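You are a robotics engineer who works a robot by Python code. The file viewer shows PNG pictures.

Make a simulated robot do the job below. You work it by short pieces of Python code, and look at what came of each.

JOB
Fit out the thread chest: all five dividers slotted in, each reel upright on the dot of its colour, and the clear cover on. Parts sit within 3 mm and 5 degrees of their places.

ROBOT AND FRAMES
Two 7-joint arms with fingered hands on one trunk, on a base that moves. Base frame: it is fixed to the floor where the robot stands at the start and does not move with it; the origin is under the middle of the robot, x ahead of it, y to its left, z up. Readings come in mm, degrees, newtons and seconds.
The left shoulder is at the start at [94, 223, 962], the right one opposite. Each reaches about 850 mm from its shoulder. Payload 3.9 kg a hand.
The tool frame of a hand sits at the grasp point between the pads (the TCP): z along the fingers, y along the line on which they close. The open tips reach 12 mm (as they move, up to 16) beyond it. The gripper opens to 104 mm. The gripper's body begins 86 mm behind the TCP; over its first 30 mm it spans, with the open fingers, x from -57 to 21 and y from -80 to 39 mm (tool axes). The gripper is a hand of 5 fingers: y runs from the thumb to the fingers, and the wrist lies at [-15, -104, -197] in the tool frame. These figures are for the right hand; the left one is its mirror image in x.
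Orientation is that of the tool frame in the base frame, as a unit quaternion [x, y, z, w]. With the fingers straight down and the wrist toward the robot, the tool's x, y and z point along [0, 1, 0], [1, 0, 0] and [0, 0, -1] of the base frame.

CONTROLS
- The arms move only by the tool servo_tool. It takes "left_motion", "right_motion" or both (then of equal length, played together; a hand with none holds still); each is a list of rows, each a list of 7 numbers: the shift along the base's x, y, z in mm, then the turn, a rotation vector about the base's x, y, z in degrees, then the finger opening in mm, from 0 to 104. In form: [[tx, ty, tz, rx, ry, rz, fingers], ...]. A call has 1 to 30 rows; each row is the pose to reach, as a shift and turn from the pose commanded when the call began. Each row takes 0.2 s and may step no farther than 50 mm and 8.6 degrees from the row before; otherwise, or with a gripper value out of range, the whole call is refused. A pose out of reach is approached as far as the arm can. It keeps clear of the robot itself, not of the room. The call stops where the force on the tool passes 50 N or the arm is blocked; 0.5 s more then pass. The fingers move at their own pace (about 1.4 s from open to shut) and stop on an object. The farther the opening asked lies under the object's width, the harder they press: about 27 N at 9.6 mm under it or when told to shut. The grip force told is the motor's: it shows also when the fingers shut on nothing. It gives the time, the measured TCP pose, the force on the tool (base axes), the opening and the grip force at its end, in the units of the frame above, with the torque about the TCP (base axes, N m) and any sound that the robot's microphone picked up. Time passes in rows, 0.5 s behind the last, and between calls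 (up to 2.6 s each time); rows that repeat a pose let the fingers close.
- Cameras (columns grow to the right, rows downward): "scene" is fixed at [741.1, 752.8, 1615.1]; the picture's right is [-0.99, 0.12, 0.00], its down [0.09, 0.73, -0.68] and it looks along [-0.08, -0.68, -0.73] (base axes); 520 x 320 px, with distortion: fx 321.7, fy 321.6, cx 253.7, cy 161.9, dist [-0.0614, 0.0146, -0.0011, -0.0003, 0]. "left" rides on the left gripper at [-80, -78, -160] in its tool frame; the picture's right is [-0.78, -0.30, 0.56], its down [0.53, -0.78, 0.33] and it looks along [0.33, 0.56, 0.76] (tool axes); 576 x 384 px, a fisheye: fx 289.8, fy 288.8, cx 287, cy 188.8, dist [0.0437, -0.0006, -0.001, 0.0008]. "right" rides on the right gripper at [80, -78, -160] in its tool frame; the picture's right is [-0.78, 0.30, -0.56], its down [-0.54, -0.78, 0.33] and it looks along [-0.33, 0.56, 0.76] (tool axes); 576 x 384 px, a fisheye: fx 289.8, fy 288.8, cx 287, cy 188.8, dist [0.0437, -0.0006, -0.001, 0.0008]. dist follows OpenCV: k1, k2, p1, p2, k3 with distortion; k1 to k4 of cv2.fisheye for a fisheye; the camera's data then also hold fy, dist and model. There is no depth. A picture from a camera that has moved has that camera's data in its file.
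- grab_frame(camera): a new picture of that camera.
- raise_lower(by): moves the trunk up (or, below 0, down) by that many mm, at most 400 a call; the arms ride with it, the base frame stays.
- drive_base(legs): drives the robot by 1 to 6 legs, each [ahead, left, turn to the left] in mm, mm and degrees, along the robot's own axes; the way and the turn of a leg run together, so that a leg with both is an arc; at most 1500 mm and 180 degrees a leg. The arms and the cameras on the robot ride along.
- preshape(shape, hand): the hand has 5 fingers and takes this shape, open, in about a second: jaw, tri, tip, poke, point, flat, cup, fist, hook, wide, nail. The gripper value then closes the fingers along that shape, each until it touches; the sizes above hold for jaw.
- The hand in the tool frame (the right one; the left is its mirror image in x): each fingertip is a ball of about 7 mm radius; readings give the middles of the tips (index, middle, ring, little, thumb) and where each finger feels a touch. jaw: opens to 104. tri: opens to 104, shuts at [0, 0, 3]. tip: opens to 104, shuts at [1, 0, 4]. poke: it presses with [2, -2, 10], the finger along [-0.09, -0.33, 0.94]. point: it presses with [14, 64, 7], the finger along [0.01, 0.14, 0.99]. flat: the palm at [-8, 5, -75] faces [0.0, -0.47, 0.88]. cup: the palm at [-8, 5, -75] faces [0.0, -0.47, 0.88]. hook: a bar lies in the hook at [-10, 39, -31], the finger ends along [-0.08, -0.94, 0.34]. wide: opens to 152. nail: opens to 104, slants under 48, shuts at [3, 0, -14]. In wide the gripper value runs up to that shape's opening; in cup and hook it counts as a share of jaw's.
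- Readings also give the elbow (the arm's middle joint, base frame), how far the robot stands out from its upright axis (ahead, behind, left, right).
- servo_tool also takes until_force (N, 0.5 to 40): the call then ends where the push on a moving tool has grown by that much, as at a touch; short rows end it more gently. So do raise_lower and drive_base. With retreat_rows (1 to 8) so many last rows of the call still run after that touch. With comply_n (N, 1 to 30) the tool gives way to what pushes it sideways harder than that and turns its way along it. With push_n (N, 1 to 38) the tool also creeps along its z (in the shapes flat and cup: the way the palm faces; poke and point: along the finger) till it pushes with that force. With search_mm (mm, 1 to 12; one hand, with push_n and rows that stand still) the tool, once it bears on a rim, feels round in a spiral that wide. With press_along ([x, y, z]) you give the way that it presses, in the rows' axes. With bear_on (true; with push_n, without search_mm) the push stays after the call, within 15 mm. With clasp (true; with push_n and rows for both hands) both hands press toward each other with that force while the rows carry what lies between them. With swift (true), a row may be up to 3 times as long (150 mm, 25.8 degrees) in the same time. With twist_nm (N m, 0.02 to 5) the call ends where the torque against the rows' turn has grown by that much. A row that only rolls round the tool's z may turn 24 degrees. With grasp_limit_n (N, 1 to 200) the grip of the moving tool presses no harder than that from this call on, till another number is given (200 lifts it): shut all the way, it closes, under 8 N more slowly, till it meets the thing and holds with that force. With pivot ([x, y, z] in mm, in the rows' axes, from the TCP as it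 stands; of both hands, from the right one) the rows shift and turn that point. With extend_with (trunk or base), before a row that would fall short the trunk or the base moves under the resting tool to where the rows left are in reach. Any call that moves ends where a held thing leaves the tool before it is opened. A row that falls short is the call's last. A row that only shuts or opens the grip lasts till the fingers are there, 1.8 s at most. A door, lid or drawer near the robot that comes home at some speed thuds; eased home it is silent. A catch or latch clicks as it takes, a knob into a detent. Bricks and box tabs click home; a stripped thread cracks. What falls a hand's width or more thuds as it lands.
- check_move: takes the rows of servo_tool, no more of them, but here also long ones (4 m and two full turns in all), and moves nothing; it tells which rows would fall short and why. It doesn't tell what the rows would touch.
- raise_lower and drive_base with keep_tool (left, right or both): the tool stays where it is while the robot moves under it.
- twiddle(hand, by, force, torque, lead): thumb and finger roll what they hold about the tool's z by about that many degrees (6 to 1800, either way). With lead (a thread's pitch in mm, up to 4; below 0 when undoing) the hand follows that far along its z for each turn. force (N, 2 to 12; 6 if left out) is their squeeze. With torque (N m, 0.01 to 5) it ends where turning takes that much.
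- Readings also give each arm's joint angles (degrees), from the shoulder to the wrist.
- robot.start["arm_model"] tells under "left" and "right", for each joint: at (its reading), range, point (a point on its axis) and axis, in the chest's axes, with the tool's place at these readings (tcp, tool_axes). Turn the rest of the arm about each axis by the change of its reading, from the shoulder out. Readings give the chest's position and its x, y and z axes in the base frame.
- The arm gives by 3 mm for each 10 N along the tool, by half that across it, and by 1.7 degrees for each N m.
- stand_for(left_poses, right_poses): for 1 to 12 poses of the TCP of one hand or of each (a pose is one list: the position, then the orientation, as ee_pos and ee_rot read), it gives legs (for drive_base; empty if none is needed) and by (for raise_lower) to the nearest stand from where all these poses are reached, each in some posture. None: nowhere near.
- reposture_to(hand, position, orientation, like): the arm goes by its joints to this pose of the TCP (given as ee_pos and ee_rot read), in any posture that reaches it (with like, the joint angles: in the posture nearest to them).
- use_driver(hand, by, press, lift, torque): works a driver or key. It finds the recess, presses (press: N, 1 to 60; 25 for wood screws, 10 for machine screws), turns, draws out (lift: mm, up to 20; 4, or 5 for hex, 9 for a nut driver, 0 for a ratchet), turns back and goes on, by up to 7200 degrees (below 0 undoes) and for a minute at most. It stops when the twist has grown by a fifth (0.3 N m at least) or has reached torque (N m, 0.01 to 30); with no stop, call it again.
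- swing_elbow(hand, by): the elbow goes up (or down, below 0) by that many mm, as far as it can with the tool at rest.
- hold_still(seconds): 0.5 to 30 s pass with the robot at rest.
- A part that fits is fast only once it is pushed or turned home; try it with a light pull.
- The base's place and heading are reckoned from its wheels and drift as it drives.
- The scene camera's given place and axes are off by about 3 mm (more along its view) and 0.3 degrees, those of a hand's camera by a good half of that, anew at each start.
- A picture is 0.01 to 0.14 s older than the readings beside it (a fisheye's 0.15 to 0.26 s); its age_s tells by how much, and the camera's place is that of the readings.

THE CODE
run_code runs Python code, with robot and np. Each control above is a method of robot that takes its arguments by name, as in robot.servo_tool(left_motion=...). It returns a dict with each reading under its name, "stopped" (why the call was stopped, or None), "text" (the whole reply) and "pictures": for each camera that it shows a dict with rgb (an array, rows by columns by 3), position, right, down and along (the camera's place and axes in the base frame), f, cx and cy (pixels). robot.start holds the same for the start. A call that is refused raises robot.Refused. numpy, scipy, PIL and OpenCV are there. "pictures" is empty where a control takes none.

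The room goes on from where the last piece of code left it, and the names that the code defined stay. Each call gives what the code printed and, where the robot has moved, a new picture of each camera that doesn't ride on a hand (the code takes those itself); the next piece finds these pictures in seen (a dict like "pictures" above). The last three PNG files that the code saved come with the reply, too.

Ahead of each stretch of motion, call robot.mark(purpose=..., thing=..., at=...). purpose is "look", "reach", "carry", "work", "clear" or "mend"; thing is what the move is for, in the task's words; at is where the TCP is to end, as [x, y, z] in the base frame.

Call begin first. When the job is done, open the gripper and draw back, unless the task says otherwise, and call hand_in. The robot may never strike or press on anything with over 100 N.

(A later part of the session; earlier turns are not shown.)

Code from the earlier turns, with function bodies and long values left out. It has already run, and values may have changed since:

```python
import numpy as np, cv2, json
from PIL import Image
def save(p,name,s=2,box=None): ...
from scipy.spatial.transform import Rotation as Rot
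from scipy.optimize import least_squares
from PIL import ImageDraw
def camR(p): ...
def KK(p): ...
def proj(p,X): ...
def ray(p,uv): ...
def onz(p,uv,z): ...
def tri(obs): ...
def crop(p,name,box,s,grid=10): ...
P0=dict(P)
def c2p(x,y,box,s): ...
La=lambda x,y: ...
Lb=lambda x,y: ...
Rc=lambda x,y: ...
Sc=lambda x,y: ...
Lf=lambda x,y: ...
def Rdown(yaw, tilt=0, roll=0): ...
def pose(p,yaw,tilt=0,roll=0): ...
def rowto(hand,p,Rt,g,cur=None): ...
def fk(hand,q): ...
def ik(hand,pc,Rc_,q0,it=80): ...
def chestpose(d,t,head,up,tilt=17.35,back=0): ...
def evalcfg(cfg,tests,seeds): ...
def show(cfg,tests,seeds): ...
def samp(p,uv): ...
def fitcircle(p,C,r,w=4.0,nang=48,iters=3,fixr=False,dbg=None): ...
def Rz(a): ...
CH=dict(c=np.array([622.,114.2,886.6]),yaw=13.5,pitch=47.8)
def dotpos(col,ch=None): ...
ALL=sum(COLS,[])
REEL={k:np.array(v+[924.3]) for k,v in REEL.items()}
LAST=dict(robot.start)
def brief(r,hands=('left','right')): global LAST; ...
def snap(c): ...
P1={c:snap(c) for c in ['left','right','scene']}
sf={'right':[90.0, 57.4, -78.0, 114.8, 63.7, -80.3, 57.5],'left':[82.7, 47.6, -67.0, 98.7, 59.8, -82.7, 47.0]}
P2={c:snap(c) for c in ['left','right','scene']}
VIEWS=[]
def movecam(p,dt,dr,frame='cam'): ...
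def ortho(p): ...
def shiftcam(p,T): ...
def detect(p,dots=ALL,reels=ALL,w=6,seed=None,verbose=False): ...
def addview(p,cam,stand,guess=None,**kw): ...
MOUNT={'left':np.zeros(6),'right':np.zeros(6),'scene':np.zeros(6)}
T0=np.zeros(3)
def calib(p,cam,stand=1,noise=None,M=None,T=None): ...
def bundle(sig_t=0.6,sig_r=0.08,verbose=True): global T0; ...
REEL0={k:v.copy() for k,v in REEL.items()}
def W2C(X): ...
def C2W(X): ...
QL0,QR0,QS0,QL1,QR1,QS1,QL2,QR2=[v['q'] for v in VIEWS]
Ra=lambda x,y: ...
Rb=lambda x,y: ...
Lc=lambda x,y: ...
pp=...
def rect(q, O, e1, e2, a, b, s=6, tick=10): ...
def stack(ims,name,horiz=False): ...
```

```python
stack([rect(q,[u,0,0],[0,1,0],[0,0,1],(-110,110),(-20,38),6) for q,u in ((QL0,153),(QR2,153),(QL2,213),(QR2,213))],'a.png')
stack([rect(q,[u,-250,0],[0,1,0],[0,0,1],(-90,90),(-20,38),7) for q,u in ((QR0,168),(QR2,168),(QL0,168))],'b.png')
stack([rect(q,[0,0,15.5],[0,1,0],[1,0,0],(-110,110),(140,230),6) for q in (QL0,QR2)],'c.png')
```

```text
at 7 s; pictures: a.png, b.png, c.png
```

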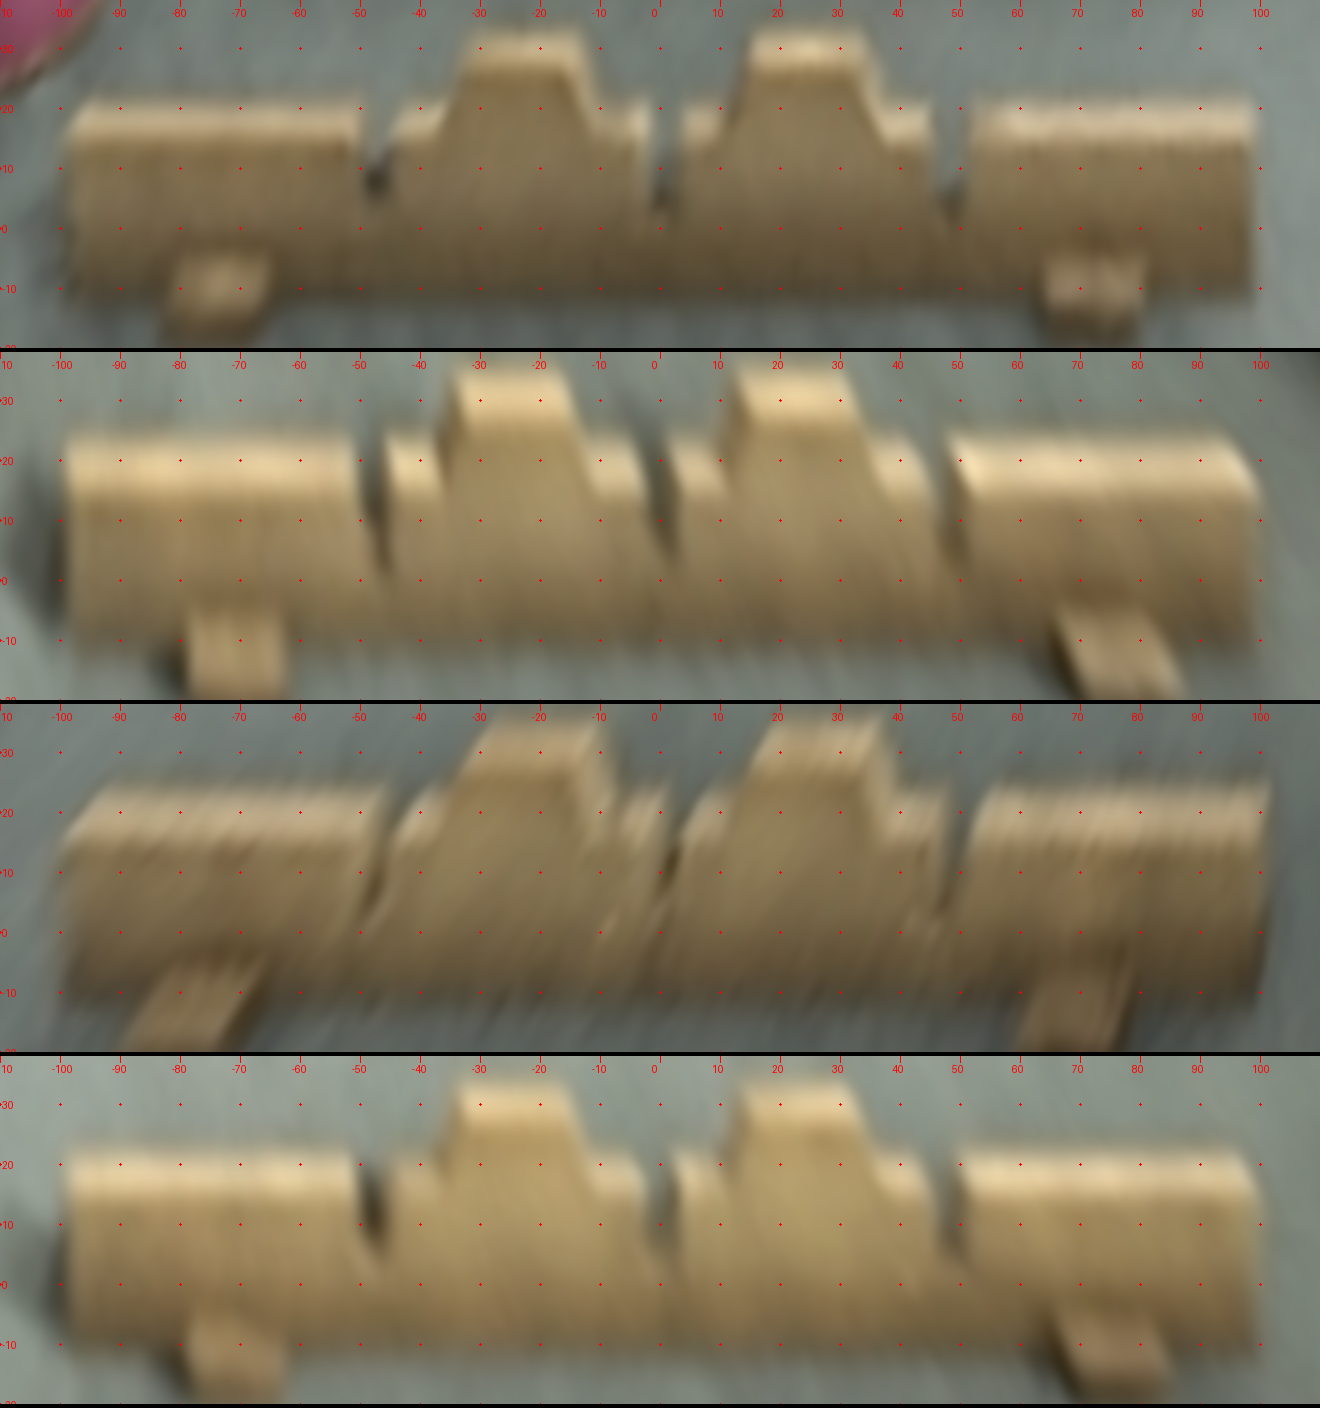

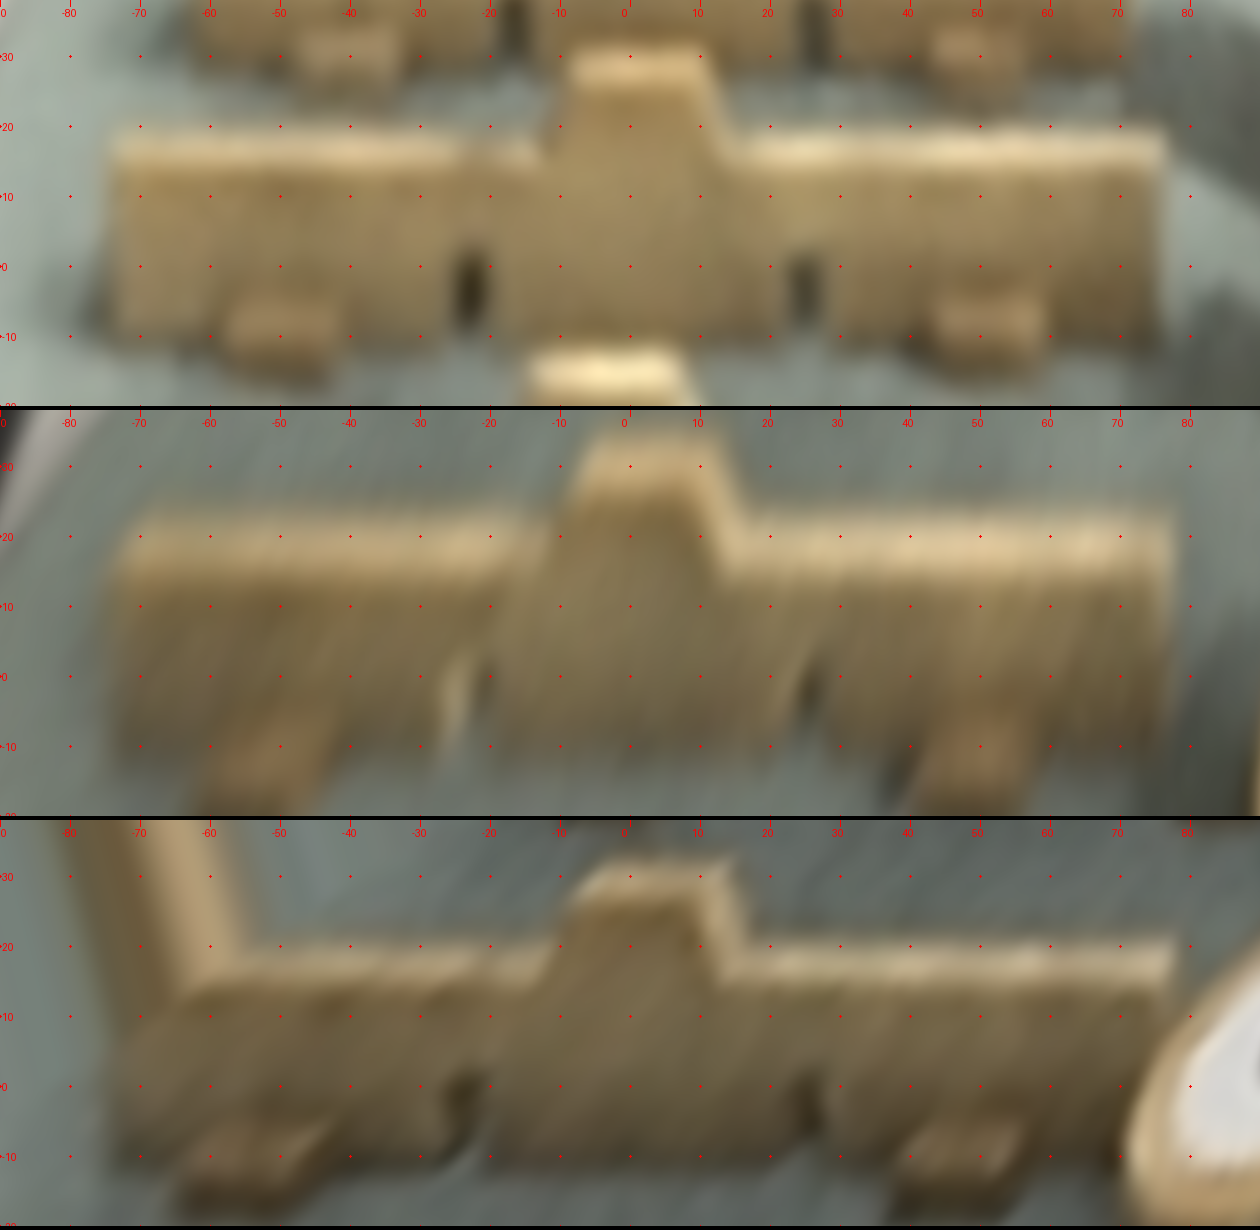

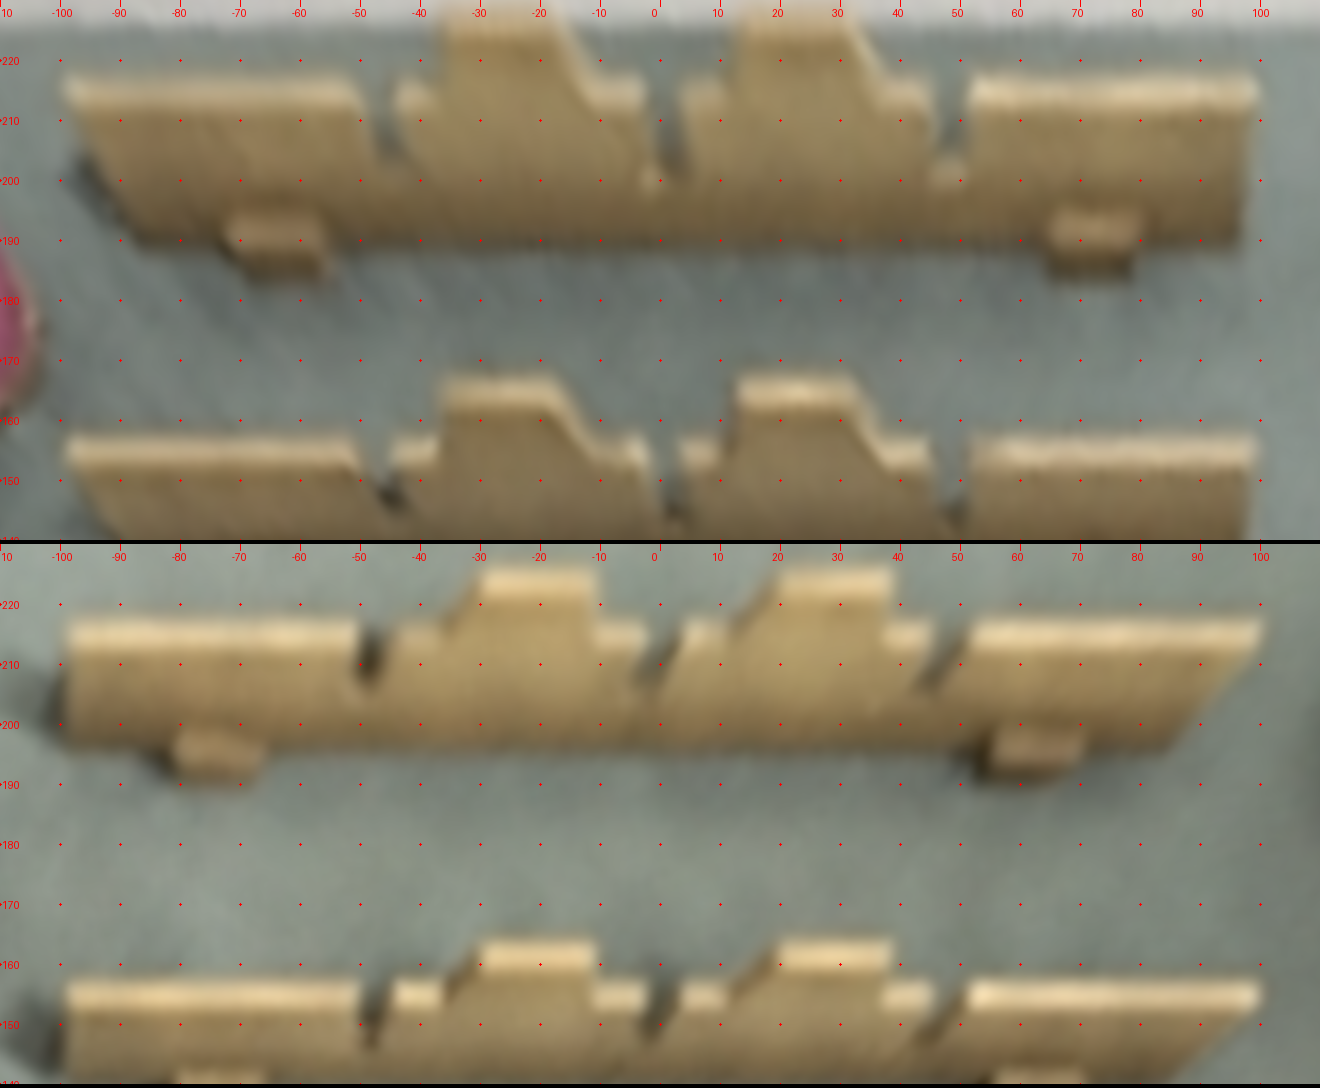

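```python
robot.mark(purpose='reach',thing='long divider',at=[776,127,905])
r=robot.preshape(shape='tri',hand='right')
brief(r,['right']); print(r['right_fingertips'])
p=snap('right'); save(p,'r.png',2)
# simulate a wrist flip by joints toward the pre-grasp pose
def chestnow(): return np.array(LAST['chest position']),np.array(LAST['chest axes']).T
cp,cR=chestnow()
q0=np.array(LAST['right_joint angles'])
for tgt in ([776,127,1000],[776,127,1080],[760,50,1095]):
    q1,err,mg,j,el=ik('right',cR.T@(np.array(tgt)-cp),cR.T@Rdown(13.5).as_matrix(),sf['right'],it=120)
    path=np.array([cp+cR@fk('right',q0+(q1-q0)*s)[0] for s in np.linspace(0,1,11)])
    line=path[0]+(path[-1]-path[0])*np.linspace(0,1,11)[:,None]
    print(tgt,q1.round(0),np.linalg.norm(path-line,axis=1).max().round(0),path[:,2].min().round(0)); print(path.round(0))
```

```text
stopped: None t 7.5
right [ 707.8  -58.4 1095.7] yaw,pitch,roll [13.81  0.07  0.09] F [0.1, -0.2, 0.5] T [0.02, 0.0, -0.03] w 102.0 gf 0.1 q [90.1, 57.4, -77.9, 114.8, -116.3, 80.4, -122.6] el [495.2, -373.7, 1236.9]
[[8.9, 58.5, 2.9], [-9.6, 59.2, 4.2], [-24.8, -7.0, -53.5], [-36.7, -9.4, -54.9], [0.0, -58.4, 1.8]]
[776, 127, 1000] [ 89.  23. -94.  82.  55. -68.  68.] 277.0 1000.0
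[[ 705.  -59. 1098.]
 [ 666.   39. 1104.]
 [ 639.  116. 1146.]
 [ 642.  168. 1205.]
 [ 679.  194. 1254.]
 [ 738.  199. 1272.]
 [ 797.  191. 1251.]
 [ 837.  175. 1197.]
 [ 847.  158. 1127.]
 [ 825.  142. 1056.]
 [ 776.  127. 1000.]]
[776, 127, 1080] [100.  23. -97.  82.  66. -70.  65.] 280.0 1080.0
[[ 705.  -59. 1098.]
 [ 665.   41. 1111.]
 [ 636.  119. 1163.]
 [ 639.  170. 1231.]
 [ 677.  195. 1290.]
 [ 737.  198. 1316.]
 [ 798.  188. 1303.]
 [ 839.  172. 1256.]
 [ 849.  155. 1192.]
 [ 826.  140. 1128.]
 [ 776.  127. 1080.]]
[760, 50, 1095] [103.  36. -98.  95.  68. -71.  64.] 284.0 1095.0
[[ 705.  -59. 1098.]
 [ 661.   34. 1113.]
 [ 629.  106. 1165.]
 [ 628.  150. 1236.]
 [ 662.  167. 1297.]
 [ 720.  162. 1326.]
 [ 781.  143. 1315.]
 [ 822.  118. 1270.]
 [ 833.   93. 1207.]
 [ 810.   70. 1143.]
 [ 760.   50. 1095.]]
at 8 s; pictures: scene, r.png
```

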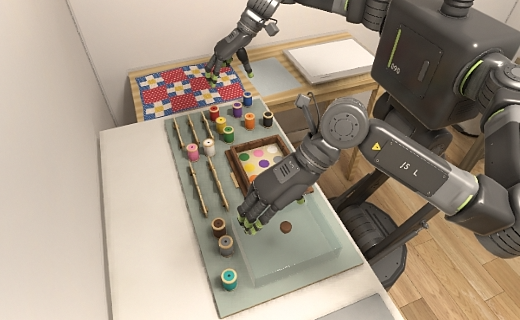

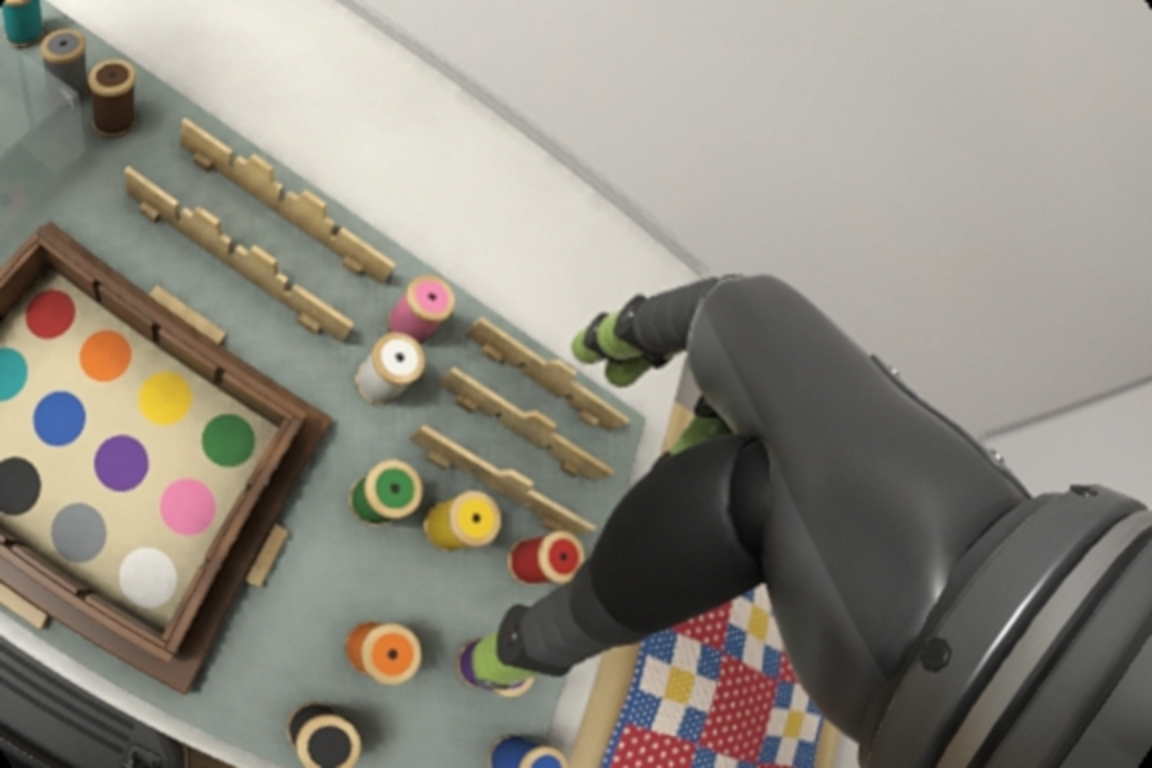

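```python
from scipy.spatial.transform import Slerp
CMD={h:[np.array(LAST[h+'_ee_pos'],float),Rot.from_quat(LAST[h+'_ee_rot']),104.] for h in('left','right')}
CMD['left'][1]=Rdown(13.75);CMD['right'][1]=Rdown(13.8)
def meas(h): return np.array(LAST[h+'_ee_pos'],float),Rot.from_quat(LAST[h+'_ee_rot'])
def mkrows(h,way,R1=None,g=None,step=38,astep=7,blend=25,rs=(0,1),gs=(0,1),n=None,ease=True):
    """smooth rows through world waypoints; turn within share rs of the way, grip within gs"""
    p0,R0,g0=CMD[h]; R1=R0 if R1 is None else R1; g=g0 if g is None else g
    W=[p0]+[np.array(w,float) for w in way]; D=[W[0]]
    for i in range(1,len(W)-1):
        a,b,c=W[i-1],W[i],W[i+1]; la,lc=np.linalg.norm(b-a),np.linalg.norm(c-b)
        if la<1e-6 or lc<1e-6: continue
        s=b-(b-a)/la*min(blend,la*.5); e=b+(c-b)/lc*min(blend,lc*.5)
        D+=[(1-t)**2*s+2*t*(1-t)*b+t*t*e for t in np.linspace(0,1,9)]
    D.append(W[-1]); D=np.array(D); S_=np.r_[0,np.cumsum(np.linalg.norm(np.diff(D,axis=0),axis=1)+1e-9)]
    rv=(R1*R0.inv()).as_rotvec(degrees=True); ang=np.linalg.norm(rv)
    for N in ([n] if n else range(1,200)):
        t=np.arange(1,N+1)/N
        if ease and N>2:
            k=min(2.0/N,.5); vmax=1/(1-k); t=np.where(t<k,vmax*t*t/(2*k),np.where(t>1-k,1-vmax*(1-t)**2/(2*k),vmax*(t-k/2)))
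        pos=np.stack([np.interp(t*S_[-1],S_,D[:,i]) for i in range(3)],1)
        fr=np.clip((t-rs[0])/(rs[1]-rs[0]),0,1); fg=np.clip((t-gs[0])/(gs[1]-gs[0]),0,1)
        if np.diff(np.r_[0,t]).max()*S_[-1]<=step and np.diff(np.r_[0,fr]).max()*ang<=astep: break
    return [[float(x) for x in np.r_[pos[i]-p0,rv*fr[i],g0+(g-g0)*fg[i]]] for i in range(N)]
def run(h,rows,show=True,**kw):
    r=robot.servo_tool(**{h+'_motion':rows},**kw)
    global LAST
    for k,v in r.items():
        if k!='pictures': LAST[k]=v
    if show: brief(r,[h])
    if r.get('stopped') or any(k in kw for k in('push_n','comply_n','search_mm')):
        p,Rm=meas(h); CMD[h]=[p,Rot.from_rotvec(rows[-1][3:6],degrees=True)*CMD[h][1] if np.linalg.norm(rows[-1][3:6])<0.5 else Rm,rows[-1][6]]
    else:
        l=rows[-1]; CMD[h]=[CMD[h][0]+np.array(l[:3]),Rot.from_rotvec(l[3:6],degrees=True)*CMD[h][1],l[6]]
    for c,p in r.get('pictures',{}).items(): PIC[c]=p
    return r
PIC={}
def chk(h,rows): 
    t=robot.check_move(**{h+'_motion':rows})['text'].split(h+' fingertips')[0].strip(); return t
def go(h,way,R1=None,g=None,kw={},**k):
    rows=mkrows(h,way,R1,g,**k)
    if len(rows)>30: raise Exception('too many rows %d'%len(rows))
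    t=chk(h,rows)
    if 'every row is in reach' not in t: print('NOT RUN:',t); return None
    return run(h,rows,**kw)
YAW=CH['yaw']
G1=C2W([154.8,-23.6,19.5])
robot.mark(purpose='reach',thing='long divider',at=G1.tolist())
r=go('right',[G1+[0,0,75],G1+[0,0,40]],Rdown(YAW),26,gs=(0,.8))
print(r['right_fingertips'],r['pictures'].keys(),CMD['right'][0])
p=snap('right'); save(p,'r.png',2.4); PA=p
```

```text
stopped: None t 10.7
right [776.7 127.7 945.5] yaw,pitch,roll [13.81  0.07  0.09] F [0.0, 0.0, -0.5] T [-0.02, 0.0, -0.01] w 25.1 gf 0.1 q [78.2, 22.7, -87.2, 80.9, -134.3, 68.4, -114.2] el [566.4, -196.1, 1170.7]
[[10.1, 18.9, 3.5], [-8.9, 20.3, 3.2], [-24.8, -7.4, -56.1], [-36.6, -7.6, -61.8], [-0.4, -20.4, 3.8]] dict_keys([]) [776.63 127.71 945.58]
at 11 s; pictures: scene, r.png
```

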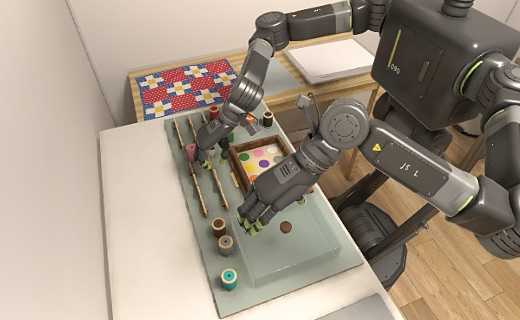

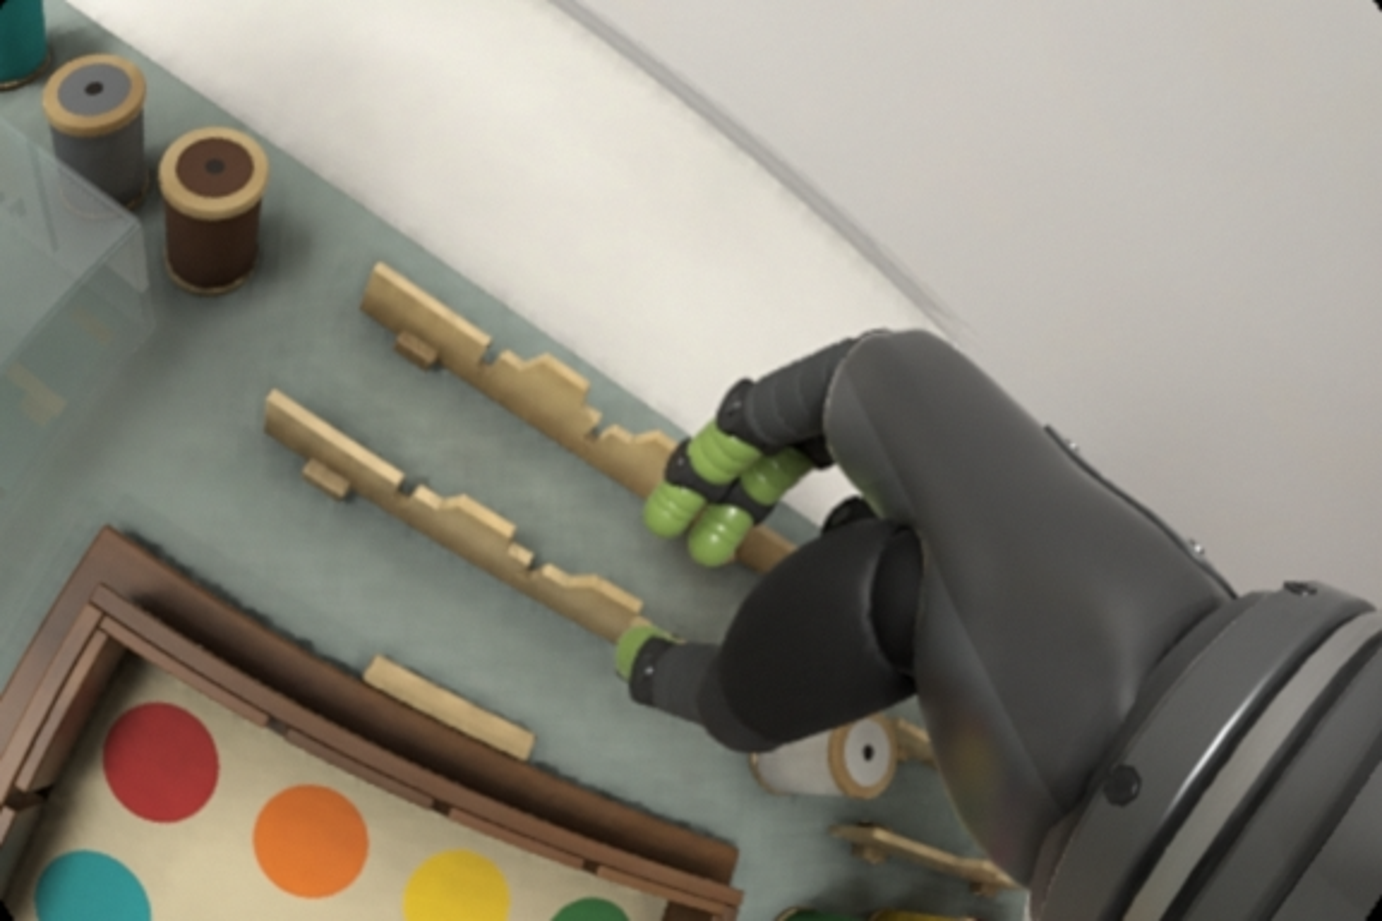

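```python
v=addview(PA,'right',1,guess=calib(PA,'right'),w=4)
bundle()
tp,tR=meas('right')
print('cam in tool',tR.inv().apply(PA['position']-tp),(tR.inv().as_matrix()@camR(PA).T).T.round(4))
def overlay(q,lines=(),points=(),box=None,s=4,name=None,cols=None):
    H,Wd=q['rgb'].shape[:2]; box=box or (0,0,Wd,H)
    im=Image.fromarray(np.asarray(q['rgb']).astype(np.uint8)).crop(box); im=im.resize((int(im.width*s),int(im.height*s)),Image.BICUBIC); d=ImageDraw.Draw(im)
    f=lambda X:[tuple(x) for x in (proj(q,X)-np.array(box[:2])+.5)*s]
    for i,L_ in enumerate(lines):
        L_=np.array(L_); Dn=np.concatenate([np.linspace(a,b,12) for a,b in zip(L_[:-1],L_[1:])])
        d.line(f(Dn),fill=(cols[i] if cols else (255,0,0)),width=1)
    for X in points:
        x,y=f([X])[0]; d.ellipse([x-2,y-2,x+2,y+2],fill=(0,0,255))
    if name: im.save(name)
    return im
def prof(kind):
    if kind=='L':
        top=[(-99,0),(-99,26)]
        for c,t in((-48,-24),(0,24),(48,None)):
            top+=[(c-3.5,26),(c-2.5,23),(c-2.5,13),(c+2.5,13),(c+2.5,23),(c+3.5,26)]
            if t is not None: top+=[(t-12.5,26),(t-9,38),(t+9,38),(t+12.5,26)]
        return np.array(top+[(99,26),(99,0),(-99,0)],float)
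    pr=[(-75,0),(-75,26),(-12.5,26),(-9,38),(9,38),(12.5,26),(75,26),(75,0)]
    for c in(24,-24): pr+=[(c+3.5,0),(c+2.5,3),(c+2.5,13),(c-2.5,13),(c-2.5,3),(c-3.5,0)]
    return np.array(pr+[(-75,0)],float)
def divlines(kind,O,Rm):
    # divider frame: x thickness, y length, z up, origin bottom middle
    pr=prof(kind); return [np.array(O)+np.c_[np.full(len(pr),x),pr]@Rm.T for x in(-2,2)]
def ballring(q,C,r=7):
    d=np.array(C)-q['position']; d/=np.linalg.norm(d); a=np.cross(d,[0,0,1]); a/=np.linalg.norm(a); b=np.cross(d,a)
    t=np.linspace(0,2*np.pi,25); return np.array(C)+r*(np.outer(np.cos(t),a)+np.outer(np.sin(t),b))
q=v['q']
print('cam shift by dots',q['position']-PA['position'])
tips=np.array(LAST['right_fingertips'])
qm=calib(PA,'right')
lines=divlines('L',C2W([154.8,.4,-11.5]),Rz(CH['yaw']))+divlines('L',C2W([214.8,.4,-11.5]),Rz(CH['yaw']))
overlay(q,lines,box=(100,100,330,300),s=6,name='a.png')
overlay(qm,[ballring(qm,tp+tR.apply(tips[i])) for i in(0,1,4)],box=(240,170,340,300),s=8,name='b.png')
```

```text
right 1 6 ['d_yellow', 'd_orange', 'd_red', 'r_white', 'r_grey', 'r_brown']
left 0 [-0.82  0.36  0.17 -0.   -0.04  0.02] rms px 0.03
right 0 [ 0.62  0.84 -0.33 -0.07  0.02 -0.03] rms px 0.02
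scene 0 [ 0.  0. -0. -0.  0.  0.] rms px 0.04
left 0 [ 0.05 -0.33 -0.4   0.02  0.02 -0.04] rms px 0.03
right 0 [ 0.09 -0.64 -0.01  0.08 -0.02  0.03] rms px 0.02
scene 0 [-0. -0. -0.  0. -0. -0.] rms px 0.04
left 1 [ 0.58  0.12  0.23 -0.01  0.05  0.01] rms px 0.03
right 1 [-0.69 -0.35  0.86 -0.    0.    0.02] rms px 0.04
right 1 [ 0.1   0.31 -0.3   0.01 -0.01 -0.01] rms px 0.02
{'c': array([620.84, 114.19, 884.68]), 'yaw': np.float64(13.459003850063654), 'pitch': np.float64(48.0324448822992)} ztop 922.61 sd [1.43 1.44 1.6  0.12 0.12 1.55]
{'left': array([-1.22,  1.39,  0.16,  0.01,  0.17, -0.04]), 'right': array([ 1.25,  0.91,  1.1 ,  0.07, -0.02,  0.03]), 'scene': array([-0.9 , -0.41, -1.  , -0.09,  0.2 ,  0.09])} [-0.47 -0.43  0.14]
cam in tool [  79.98  -78.22 -159.38] [[-0.77  0.3  -0.56]
 [-0.54 -0.78  0.33]
 [-0.34  0.56  0.76]]
cam shift by dots [ 0.37 -1.93 -0.26]
at 11 s; pictures: a.png, b.png
```

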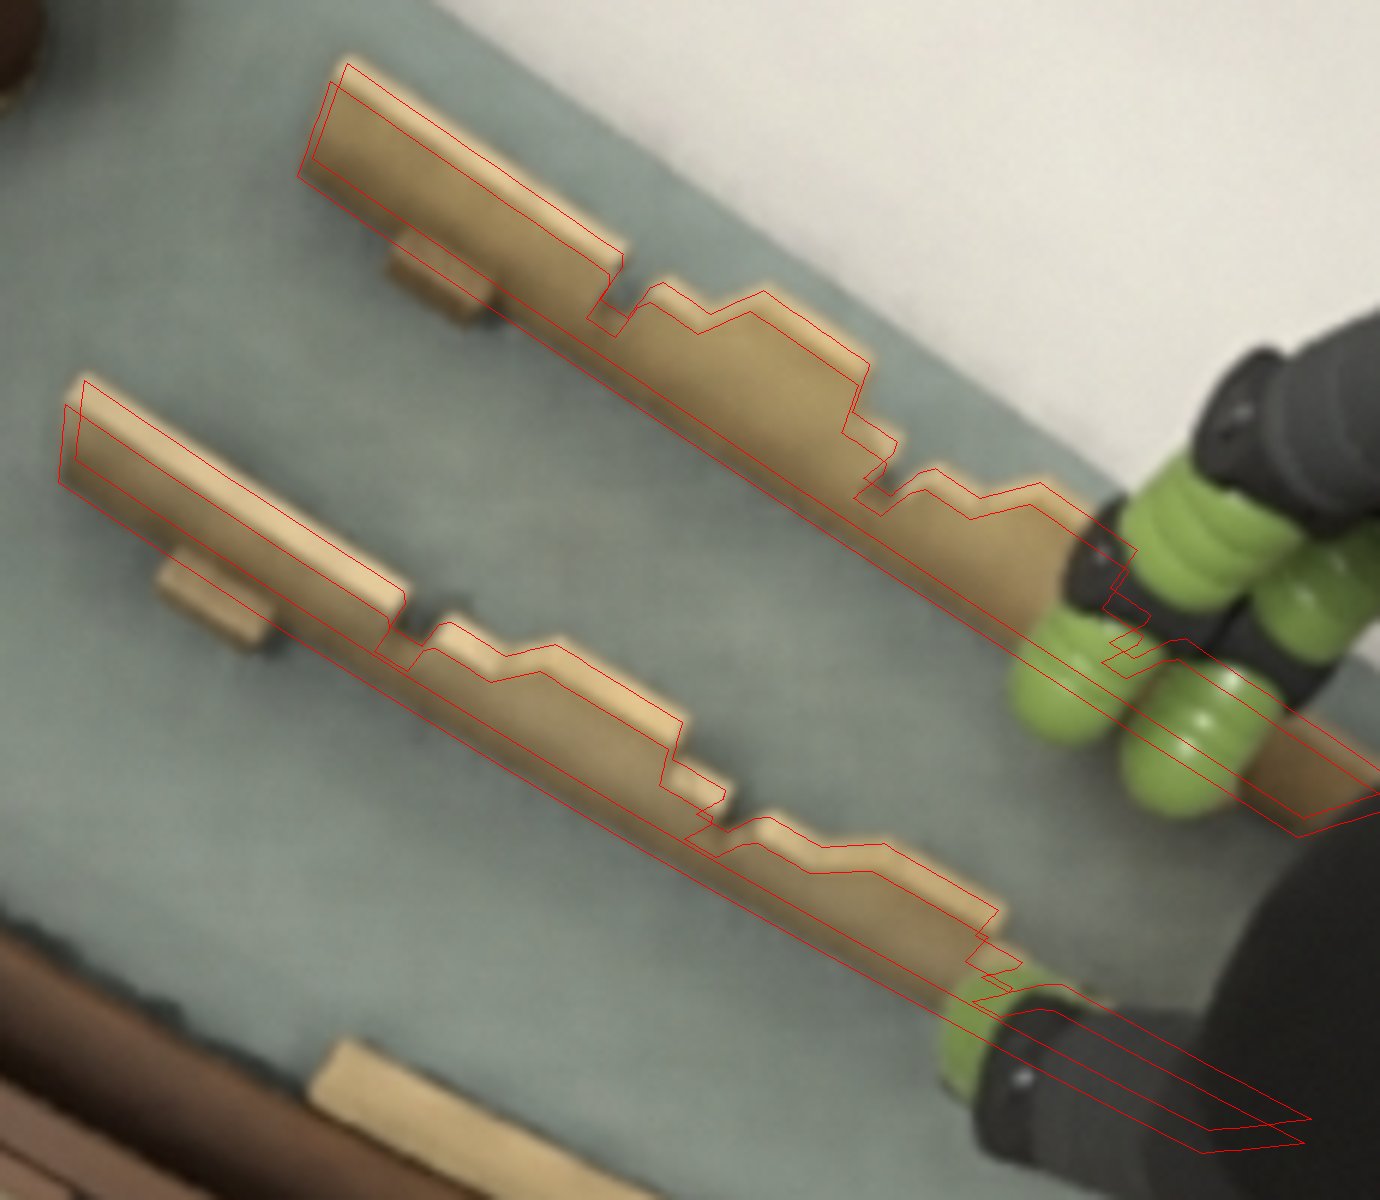

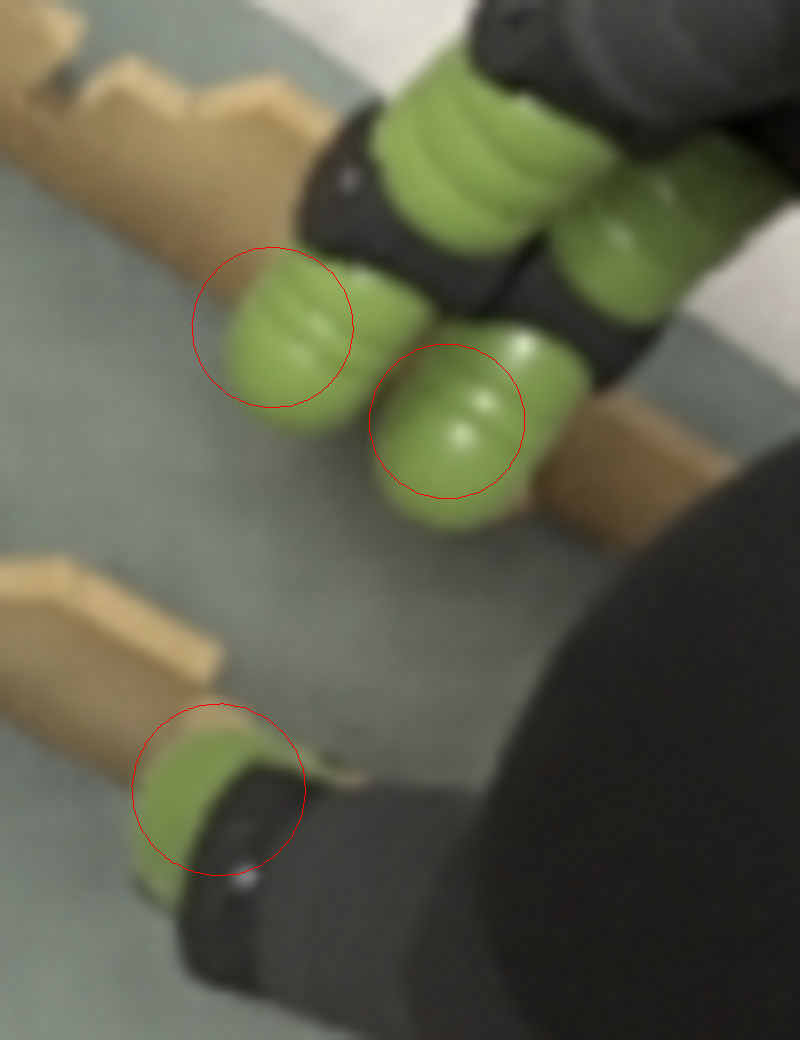

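```python
CAMT={}
def nominal(cam):
    rr=np.array([-0.775,0.297,-0.557]);dd=np.array([-0.535,-0.777,0.332]);aa=np.array([-0.334,0.555,0.762]); pos=np.array([80,-78,-160.])
    M=np.array([rr,dd,aa])
    if cam=='left':
        M=M*np.array([-1,1,1]); M[0]*=-1; pos=pos*np.array([-1,1,1])
    U,s,Vt=np.linalg.svd(M); return pos,U@Vt
for c in('left','right'): CAMT[c]=nominal(c)
print(CAMT, (tR.inv().as_matrix()@camR(PA).T).T.round(3).tolist())
def toolcam(p,cam,M=None):
    q=dict(p); pos,Rm=CAMT[cam]; q['position']=pos; q['right'],q['down'],q['along']=Rm
    m=(M or MOUNT)[cam]; return movecam(q,m[:3],m[3:])
def toolpose(q,cam):
    t=toolcam(q,cam); Rt=camR(q).T@camR(t); return np.array(q['position'])-Rt@t['position'],Rot.from_matrix(Rt)
TIPOBS=[('right',PA,[9.3,19.7,3.5],c2p(305,357,(240,170),8)),('right',PA,[-9.2,20.1,3.5],c2p(452,453,(240,170),8)),('right',PA,[0,-20.2,3.4],c2p(213,812,(240,170),8))]
def bundle(sig_t=0.6,sig_r=0.08,verbose=False):
    global T0
    names=sorted({o[0][2:] for v in VIEWS for o in v['obs'] if o[0][0]=='r'})
    x0=np.r_[CH['c'],CH['yaw'],CH['pitch'],REEL0[names[0]][2],MOUNT['left'],MOUNT['right'],MOUNT['scene'],T0,np.array([REEL0[n][:2] for n in names]).ravel(),np.zeros(6*len(VIEWS))]
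    k=27+2*len(names)
    def unpack(x):
        ch=dict(c=x[:3],yaw=x[3],pitch=x[4]); M={'left':x[6:12],'right':x[12:18],'scene':x[18:24]}
        return ch,M,x[24:27],{n:np.r_[x[27+2*i:29+2*i],x[5]] for i,n in enumerate(names)},x[k:].reshape(-1,6)
    def res(x,parts=False):
        ch,M,T,re,N=unpack(x); out=[]
        LM={'d_'+c:dotpos(c,ch) for c in ALL}; LM.update({'r_'+n:re[n] for n in re})
        for v,n in zip(VIEWS,N):
            q=calib(v['p'],v['cam'],v['stand'],n,M,T)
            e=(proj(q,[LM[o[0]] for o in v['obs']])-np.array([o[1] for o in v['obs']]))*np.array([o[2] for o in v['obs']])[:,None]
            out.append(e.ravel()/0.08)
        if parts: return out
        for v,n in zip(VIEWS,N):
            s=0.05 if v['cam']=='scene' else 1
            out.append(np.r_[n[:3]/(sig_t*s),n[3:]/(sig_r*s)])
        for c,s in(('left',.6),('right',.6),('scene',1)): out.append(np.r_[M[c][:3]/(3*s),M[c][3:]/(0.3*s)])
        for c,p,X,uv in TIPOBS: out.append((proj(toolcam(p,c,M),X)[0]-uv)/1.0)
        out.append(T/np.array([10,10,1])); out.append([(x[4]-48)/0.03])
        return np.concatenate(out)
    so=least_squares(res,x0,loss='soft_l1',f_scale=2.5,x_scale='jac')
    ch,M,T,re,N=unpack(so.x); CH.update(ch); MOUNT.update(M); T0=T; REEL0.update(re)
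    for v,n,e in zip(VIEWS,N,res(so.x,True)):
        v['noise']=n; v['q']=calib(v['p'],v['cam'],v['stand'],n)
        if verbose: print(v['cam'],v['stand'],n.round(2),'rms px',(np.sqrt((e**2).mean())*.08).round(2))
    sd=np.sqrt(np.diag(np.linalg.inv(so.jac.T@so.jac)))
    print(CH,'ztop',so.x[5].round(2),'sd',sd[:6].round(2)); print(MOUNT,T0)
bundle(verbose=True); REEL.update({k:v.copy() for k,v in REEL0.items()})
print([ (proj(toolcam(p,c),X)[0]-uv).round(1) for c,p,X,uv in TIPOBS])

DIM=dict(L=198.,S=150.,h=26.,ht=38.,t=4.,tw=9.,tb=12.5)
def edges(kind,D,holder=False):
    Lh=D[kind]/2;h=D['h'];ht=D['ht'];tw=D['tw'];tb=D['tb']; E=[]  # (p0,p1,outward normal in y,z, n samples)
    tabs=[-24,24] if kind=='L' else [0]
    tops=[(-Lh+1.5,-53),(-43,-38.5),(-9.5,-5),(5,9.5),(38.5,43),(53,Lh-1.5)] if kind=='L' else [(-Lh+1.5,-15),(15,Lh-1.5)]
    for a,b in tops: E.append(((a,h),(b,h),(0,1),int(round((b-a)/8))*2+1 if b-a>10 else 1))
    for c in tabs:
        E.append(((c-tw+1.5,ht),(c+tw-1.5,ht),(0,1),6))
        for s in(-1,1): E.append(((c+s*(tw+(tb-tw)*.2),ht-(ht-h)*.2),(c+s*(tw+(tb-tw)*.7),ht-(ht-h)*.7),(s*.96,.28),4))
    for s in(-1,1): E.append(((s*Lh,5),(s*Lh,h-3),(s,0),8))
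    if kind=='L': bots=[(-95,-86),(-58,58),(86,95)] if holder else [(-95,95)]
    else: bots=[(-72,-64),(-38,-30),(-18,18),(30,38),(64,72)] if holder else [(-72,-30),(-18,18),(30,72)]
    for a,b in bots: E.append(((a,0),(b,0),(0,-1),max(2,int((b-a)/4))))
    return E
def edgepts(kind,D,side,holder=False,cam_local=None):
    X=[];Tn=[];tag=[]
    for a,b,n,k in edges(kind,D,holder):
        a=np.array(a);b=np.array(b);ts=np.linspace(0,1,k) if k>1 else [.5]
        for t in ts:
            yz=a+(b-a)*t; tg=np.r_[0,(b-a)/np.linalg.norm(b-a)]
            for far in(0,1):
                X.append([side*D['t']/2*(-1 if far else 1),yz[0],yz[1]]);Tn.append(tg);tag.append((far,n[0],n[1]))
    return np.array(X),np.array(Tn),np.array(tag)
def handmask(q):
    im=np.asarray(q['rgb']).astype(float); r_,g_,b_=im[...,0],im[...,1],im[...,2]
    green=(g_>r_+8)&(g_>b_+28)
    dark=(im.max(2)<100)&(abs(r_-b_)<14)&(abs(r_-g_)<8)
    return cv2.dilate((green|dark).astype(np.uint8),np.ones((5,5),np.uint8))>0
def findedges(q,kind,O,Rm,D,holder,w=2.5,extra=None):
    cl=(np.array(q['position'])-O)@Rm; side=np.sign(cl[0])
    X,Tn,tag=edgepts(kind,D,side,holder)
    vd=cl-X; vd/=np.linalg.norm(vd,axis=1)[:,None]; facing=vd[:,1]*tag[:,1]+vd[:,2]*tag[:,2]
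    dist=np.linalg.norm(cl-X,axis=1); wid=facing*D['t']*290/dist
    # silhouette edges, and creases only where the narrow face is wide enough
    use=np.where(tag[:,0]==1,wid>0.3,(wid<0.0)|((wid>2.5)&(tag[:,2]==1)))
    if extra is not None: use&=extra(X)
    uv=proj(q,O+X@Rm.T); tv=proj(q,O+(X+Tn*.5)@Rm.T)-uv; tv/=np.linalg.norm(tv,axis=1)[:,None]; nv=np.c_[-tv[:,1],tv[:,0]]
    H,Wd=q['rgb'].shape[:2]
    if '_m' not in q: q['_m']=handmask(q)
    ins=(uv[:,0]>4)&(uv[:,0]<Wd-5)&(uv[:,1]>4)&(uv[:,1]<H-5); use&=ins
    ui=np.clip(np.round(uv).astype(int),0,[Wd-1,H-1]); use&=~q['_m'][ui[:,1],ui[:,0]]
    ss=np.arange(-w-.5,w+.51,.125); out=[]
    for i in np.where(use)[0]:
        c=np.mean([samp(q,uv[i]+tv[i]*o+ss[:,None]*nv[i]) for o in(-.8,0,.8)],0)
        g=np.linalg.norm(c[8:]-c[:-8],axis=1); sc=ss[4:-4]
        k=[j for j in range(1,len(g)-1) if g[j]>=g[j-1] and g[j]>g[j+1] and g[j]>12]
        if not k: continue
        j=max(k,key=lambda j:g[j]*np.exp(-sc[j]**2/(2*(w*.6)**2)))
        d=.5*(g[j-1]-g[j+1])/(g[j-1]-2*g[j]+g[j+1]); out.append((i,*(uv[i]+nv[i]*(sc[j]+d*.125)),*nv[i],min(1,g[j]/35)))
    return side,np.array(out).reshape(-1,6)
def edgeres(q,kind,O,Rm,D,holder,side,F):
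    if len(F)==0: return np.zeros(0)
    X=edgepts(kind,D,side,holder)[0][F[:,0].astype(int)]
    return ((proj(q,O+X@Rm.T)-F[:,1:3])*F[:,3:5]).sum(1)*F[:,5]
# multi-view fit of the standing dividers
DV={'L1':[155.2,.4,0,0],'L2':[215.4,.4,0,0],'S1':[120.3,-249.8,0,0],'S2':[170.4,-249.8,0,0],'S3':[220.6,-249.8,0,0]}; ZM=-11.5
def dvpose(d,zm): return C2W([d[0],d[1],zm]),Rz(CH['yaw']+d[2])@Rot.from_euler('y',d[3],degrees=True).as_matrix()
use={'L1':[0,3,6,7,8],'L2':[0,3,6,7,8],'S1':[0,3,7,1,4],'S2':[0,3,7,1,4],'S3':[7,1,4]}
for it in range(4):
    FS=[(n,i,*findedges(VIEWS[i]['q'],n[0],*dvpose(DV[n],ZM),DIM,True,w=2 if it<2 else 1.3)) for n in DV for i in use[n]]
    keys=list(DIM)
    def un(x): return {n:x[4*i:4*i+4] for i,n in enumerate(DV)},x[20],dict(zip(keys,x[21:]))
    x0=np.r_[np.ravel(list(DV.values())),ZM,list(DIM.values())]
    e0=[edgepts(k,DIM,1,True)[0].shape for k in 'LS']
    def rs(x):
        d,zm,D=un(x); return np.r_[np.concatenate([edgeres(VIEWS[i]['q'],n[0],*dvpose(d[n],zm),D,True,s,F) for n,i,s,F in FS]),x[3:20:4]*.2]
    so=least_squares(rs,x0,loss='cauchy',f_scale=.2); DV,ZM,DIM=un(so.x)
print({k:v.round(2) for k,v in DV.items()},ZM,{k:round(v,2) for k,v in DIM.items()},np.median(abs(so.fun)))
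```

```text
{'left': (array([ -80.,  -78., -160.]), array([[-0.78, -0.3 ,  0.56],
       [ 0.54, -0.78,  0.33],
       [ 0.33,  0.56,  0.76]])), 'right': (array([  80.,  -78., -160.]), array([[-0.78,  0.3 , -0.56],
       [-0.54, -0.78,  0.33],
       [-0.33,  0.56,  0.76]]))} [[-0.774, 0.296, -0.559], [-0.536, -0.777, 0.33], [-0.337, 0.555, 0.761]]
left 0 [-0.99  0.41  0.22 -0.   -0.03  0.02] rms px 0.03
right 0 [ 0.67  0.9  -0.4  -0.07  0.02 -0.02] rms px 0.02
scene 0 [ 0.  0. -0. -0.  0.  0.] rms px 0.04
left 0 [-0.   -0.38 -0.52  0.01  0.01 -0.04] rms px 0.03
right 0 [ 0.17 -0.61  0.03  0.08 -0.02  0.03] rms px 0.02
scene 0 [-0. -0. -0.  0. -0. -0.] rms px 0.04
left 1 [ 0.65  0.09  0.39 -0.01  0.05  0.01] rms px 0.02
right 1 [-0.69 -0.46  0.98 -0.02  0.01  0.01] rms px 0.04
right 1 [ 0.03  0.51 -0.38  0.   -0.   -0.01] rms px 0.02
{'c': array([621.69, 115.48, 885.12]), 'yaw': np.float64(13.510250115680567), 'pitch': np.float64(47.99786702131878)} ztop 922.98 sd [0.84 0.74 1.11 0.11 0.03 1.11]
{'left': array([-2.37,  1.1 ,  0.96, -0.02,  0.17, -0.07]), 'right': array([ 0.94, -0.83,  1.26,  0.08, -0.06, -0.02]), 'scene': array([-1.13, -0.13, -1.5 , -0.11,  0.18,  0.06])} [-0.42 -0.26  0.15]
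[array([-2. , -0.6]), array([ 0.1, -0.1]), array([1.4, 0.1])]
{'L1': array([155.37,   0.22,  -0.03,  -0.67]), 'L2': array([215.45,   0.3 ,   0.  ,  -0.77]), 'S1': array([ 119.95, -250.36,    0.02,   -0.13]), 'S2': array([ 170.48, -250.16,    0.02,   -0.53]), 'S3': array([ 220.57, -250.41,    0.05,   -0.38])} -12.971413909562525 {'L': np.float64(197.59), 'S': np.float64(150.48), 'h': np.float64(28.92), 'ht': np.float64(41.1), 't': np.float64(4.15), 'tw': np.float64(9.31), 'tb': np.float64(13.03)} 0.10984118307088796
at 11 s; pictures: none, as the robot has not moved
```

```python
YAW=CH['yaw']
def relC(p,Rm,yaw=0): return W2C(p).round(2),(Rm*Rdown(YAW+yaw).inv()).as_rotvec(degrees=True)@Rz(YAW)
tp,tR=toolpose(VIEWS[-1]['q'],'right'); print('tool by camera',relC(tp,tR),'by reading',relC(*meas('right')),'cmd',relC(*CMD['right'][:2]))
G1=C2W([155.4,-23.8,21.4])
def aim(h,tp,tR,Pt,Rt):
    return CMD[h][0]+(Pt-tp),(Rt*tR.inv())*CMD[h][1]
pt,Rt=aim('right',tp,tR,G1,Rdown(YAW))
robot.mark(purpose='reach',thing='long divider',at=G1.tolist())
r=go('right',[pt],Rt,16,step=14,gs=(.3,1))
print(r['right_fingertips'])
PB=snap('right'); save(PB,'r.png',2.4)
```

```text
tool by camera (array([152.71, -25.01,  60.11]), array([-0.07,  0.07,  0.27])) by reading (array([153.57, -24.34,  60.38]), array([0.09, 0.07, 0.3 ])) cmd (array([153.51, -24.31,  60.46]), array([ 0.  ,  0.  , -0.01]))
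stopped: None t 12.2
right [778.5 128.9 908.2] yaw,pitch,roll [13.24  0.09 -0.07] F [0.4, 0.2, 0.1] T [-0.01, 0.04, -0.02] w 16.5 gf 0.0 q [75.0, 21.3, -88.9, 77.6, -137.2, 65.0, -112.6] el [560.5, -183.6, 1152.8]
[[8.1, 13.9, 2.2], [-8.8, 11.8, 3.0], [-24.4, -7.5, -56.9], [-36.5, -7.4, -62.8], [1.1, -11.0, 1.8]]
at 12 s; pictures: scene, r.png
```

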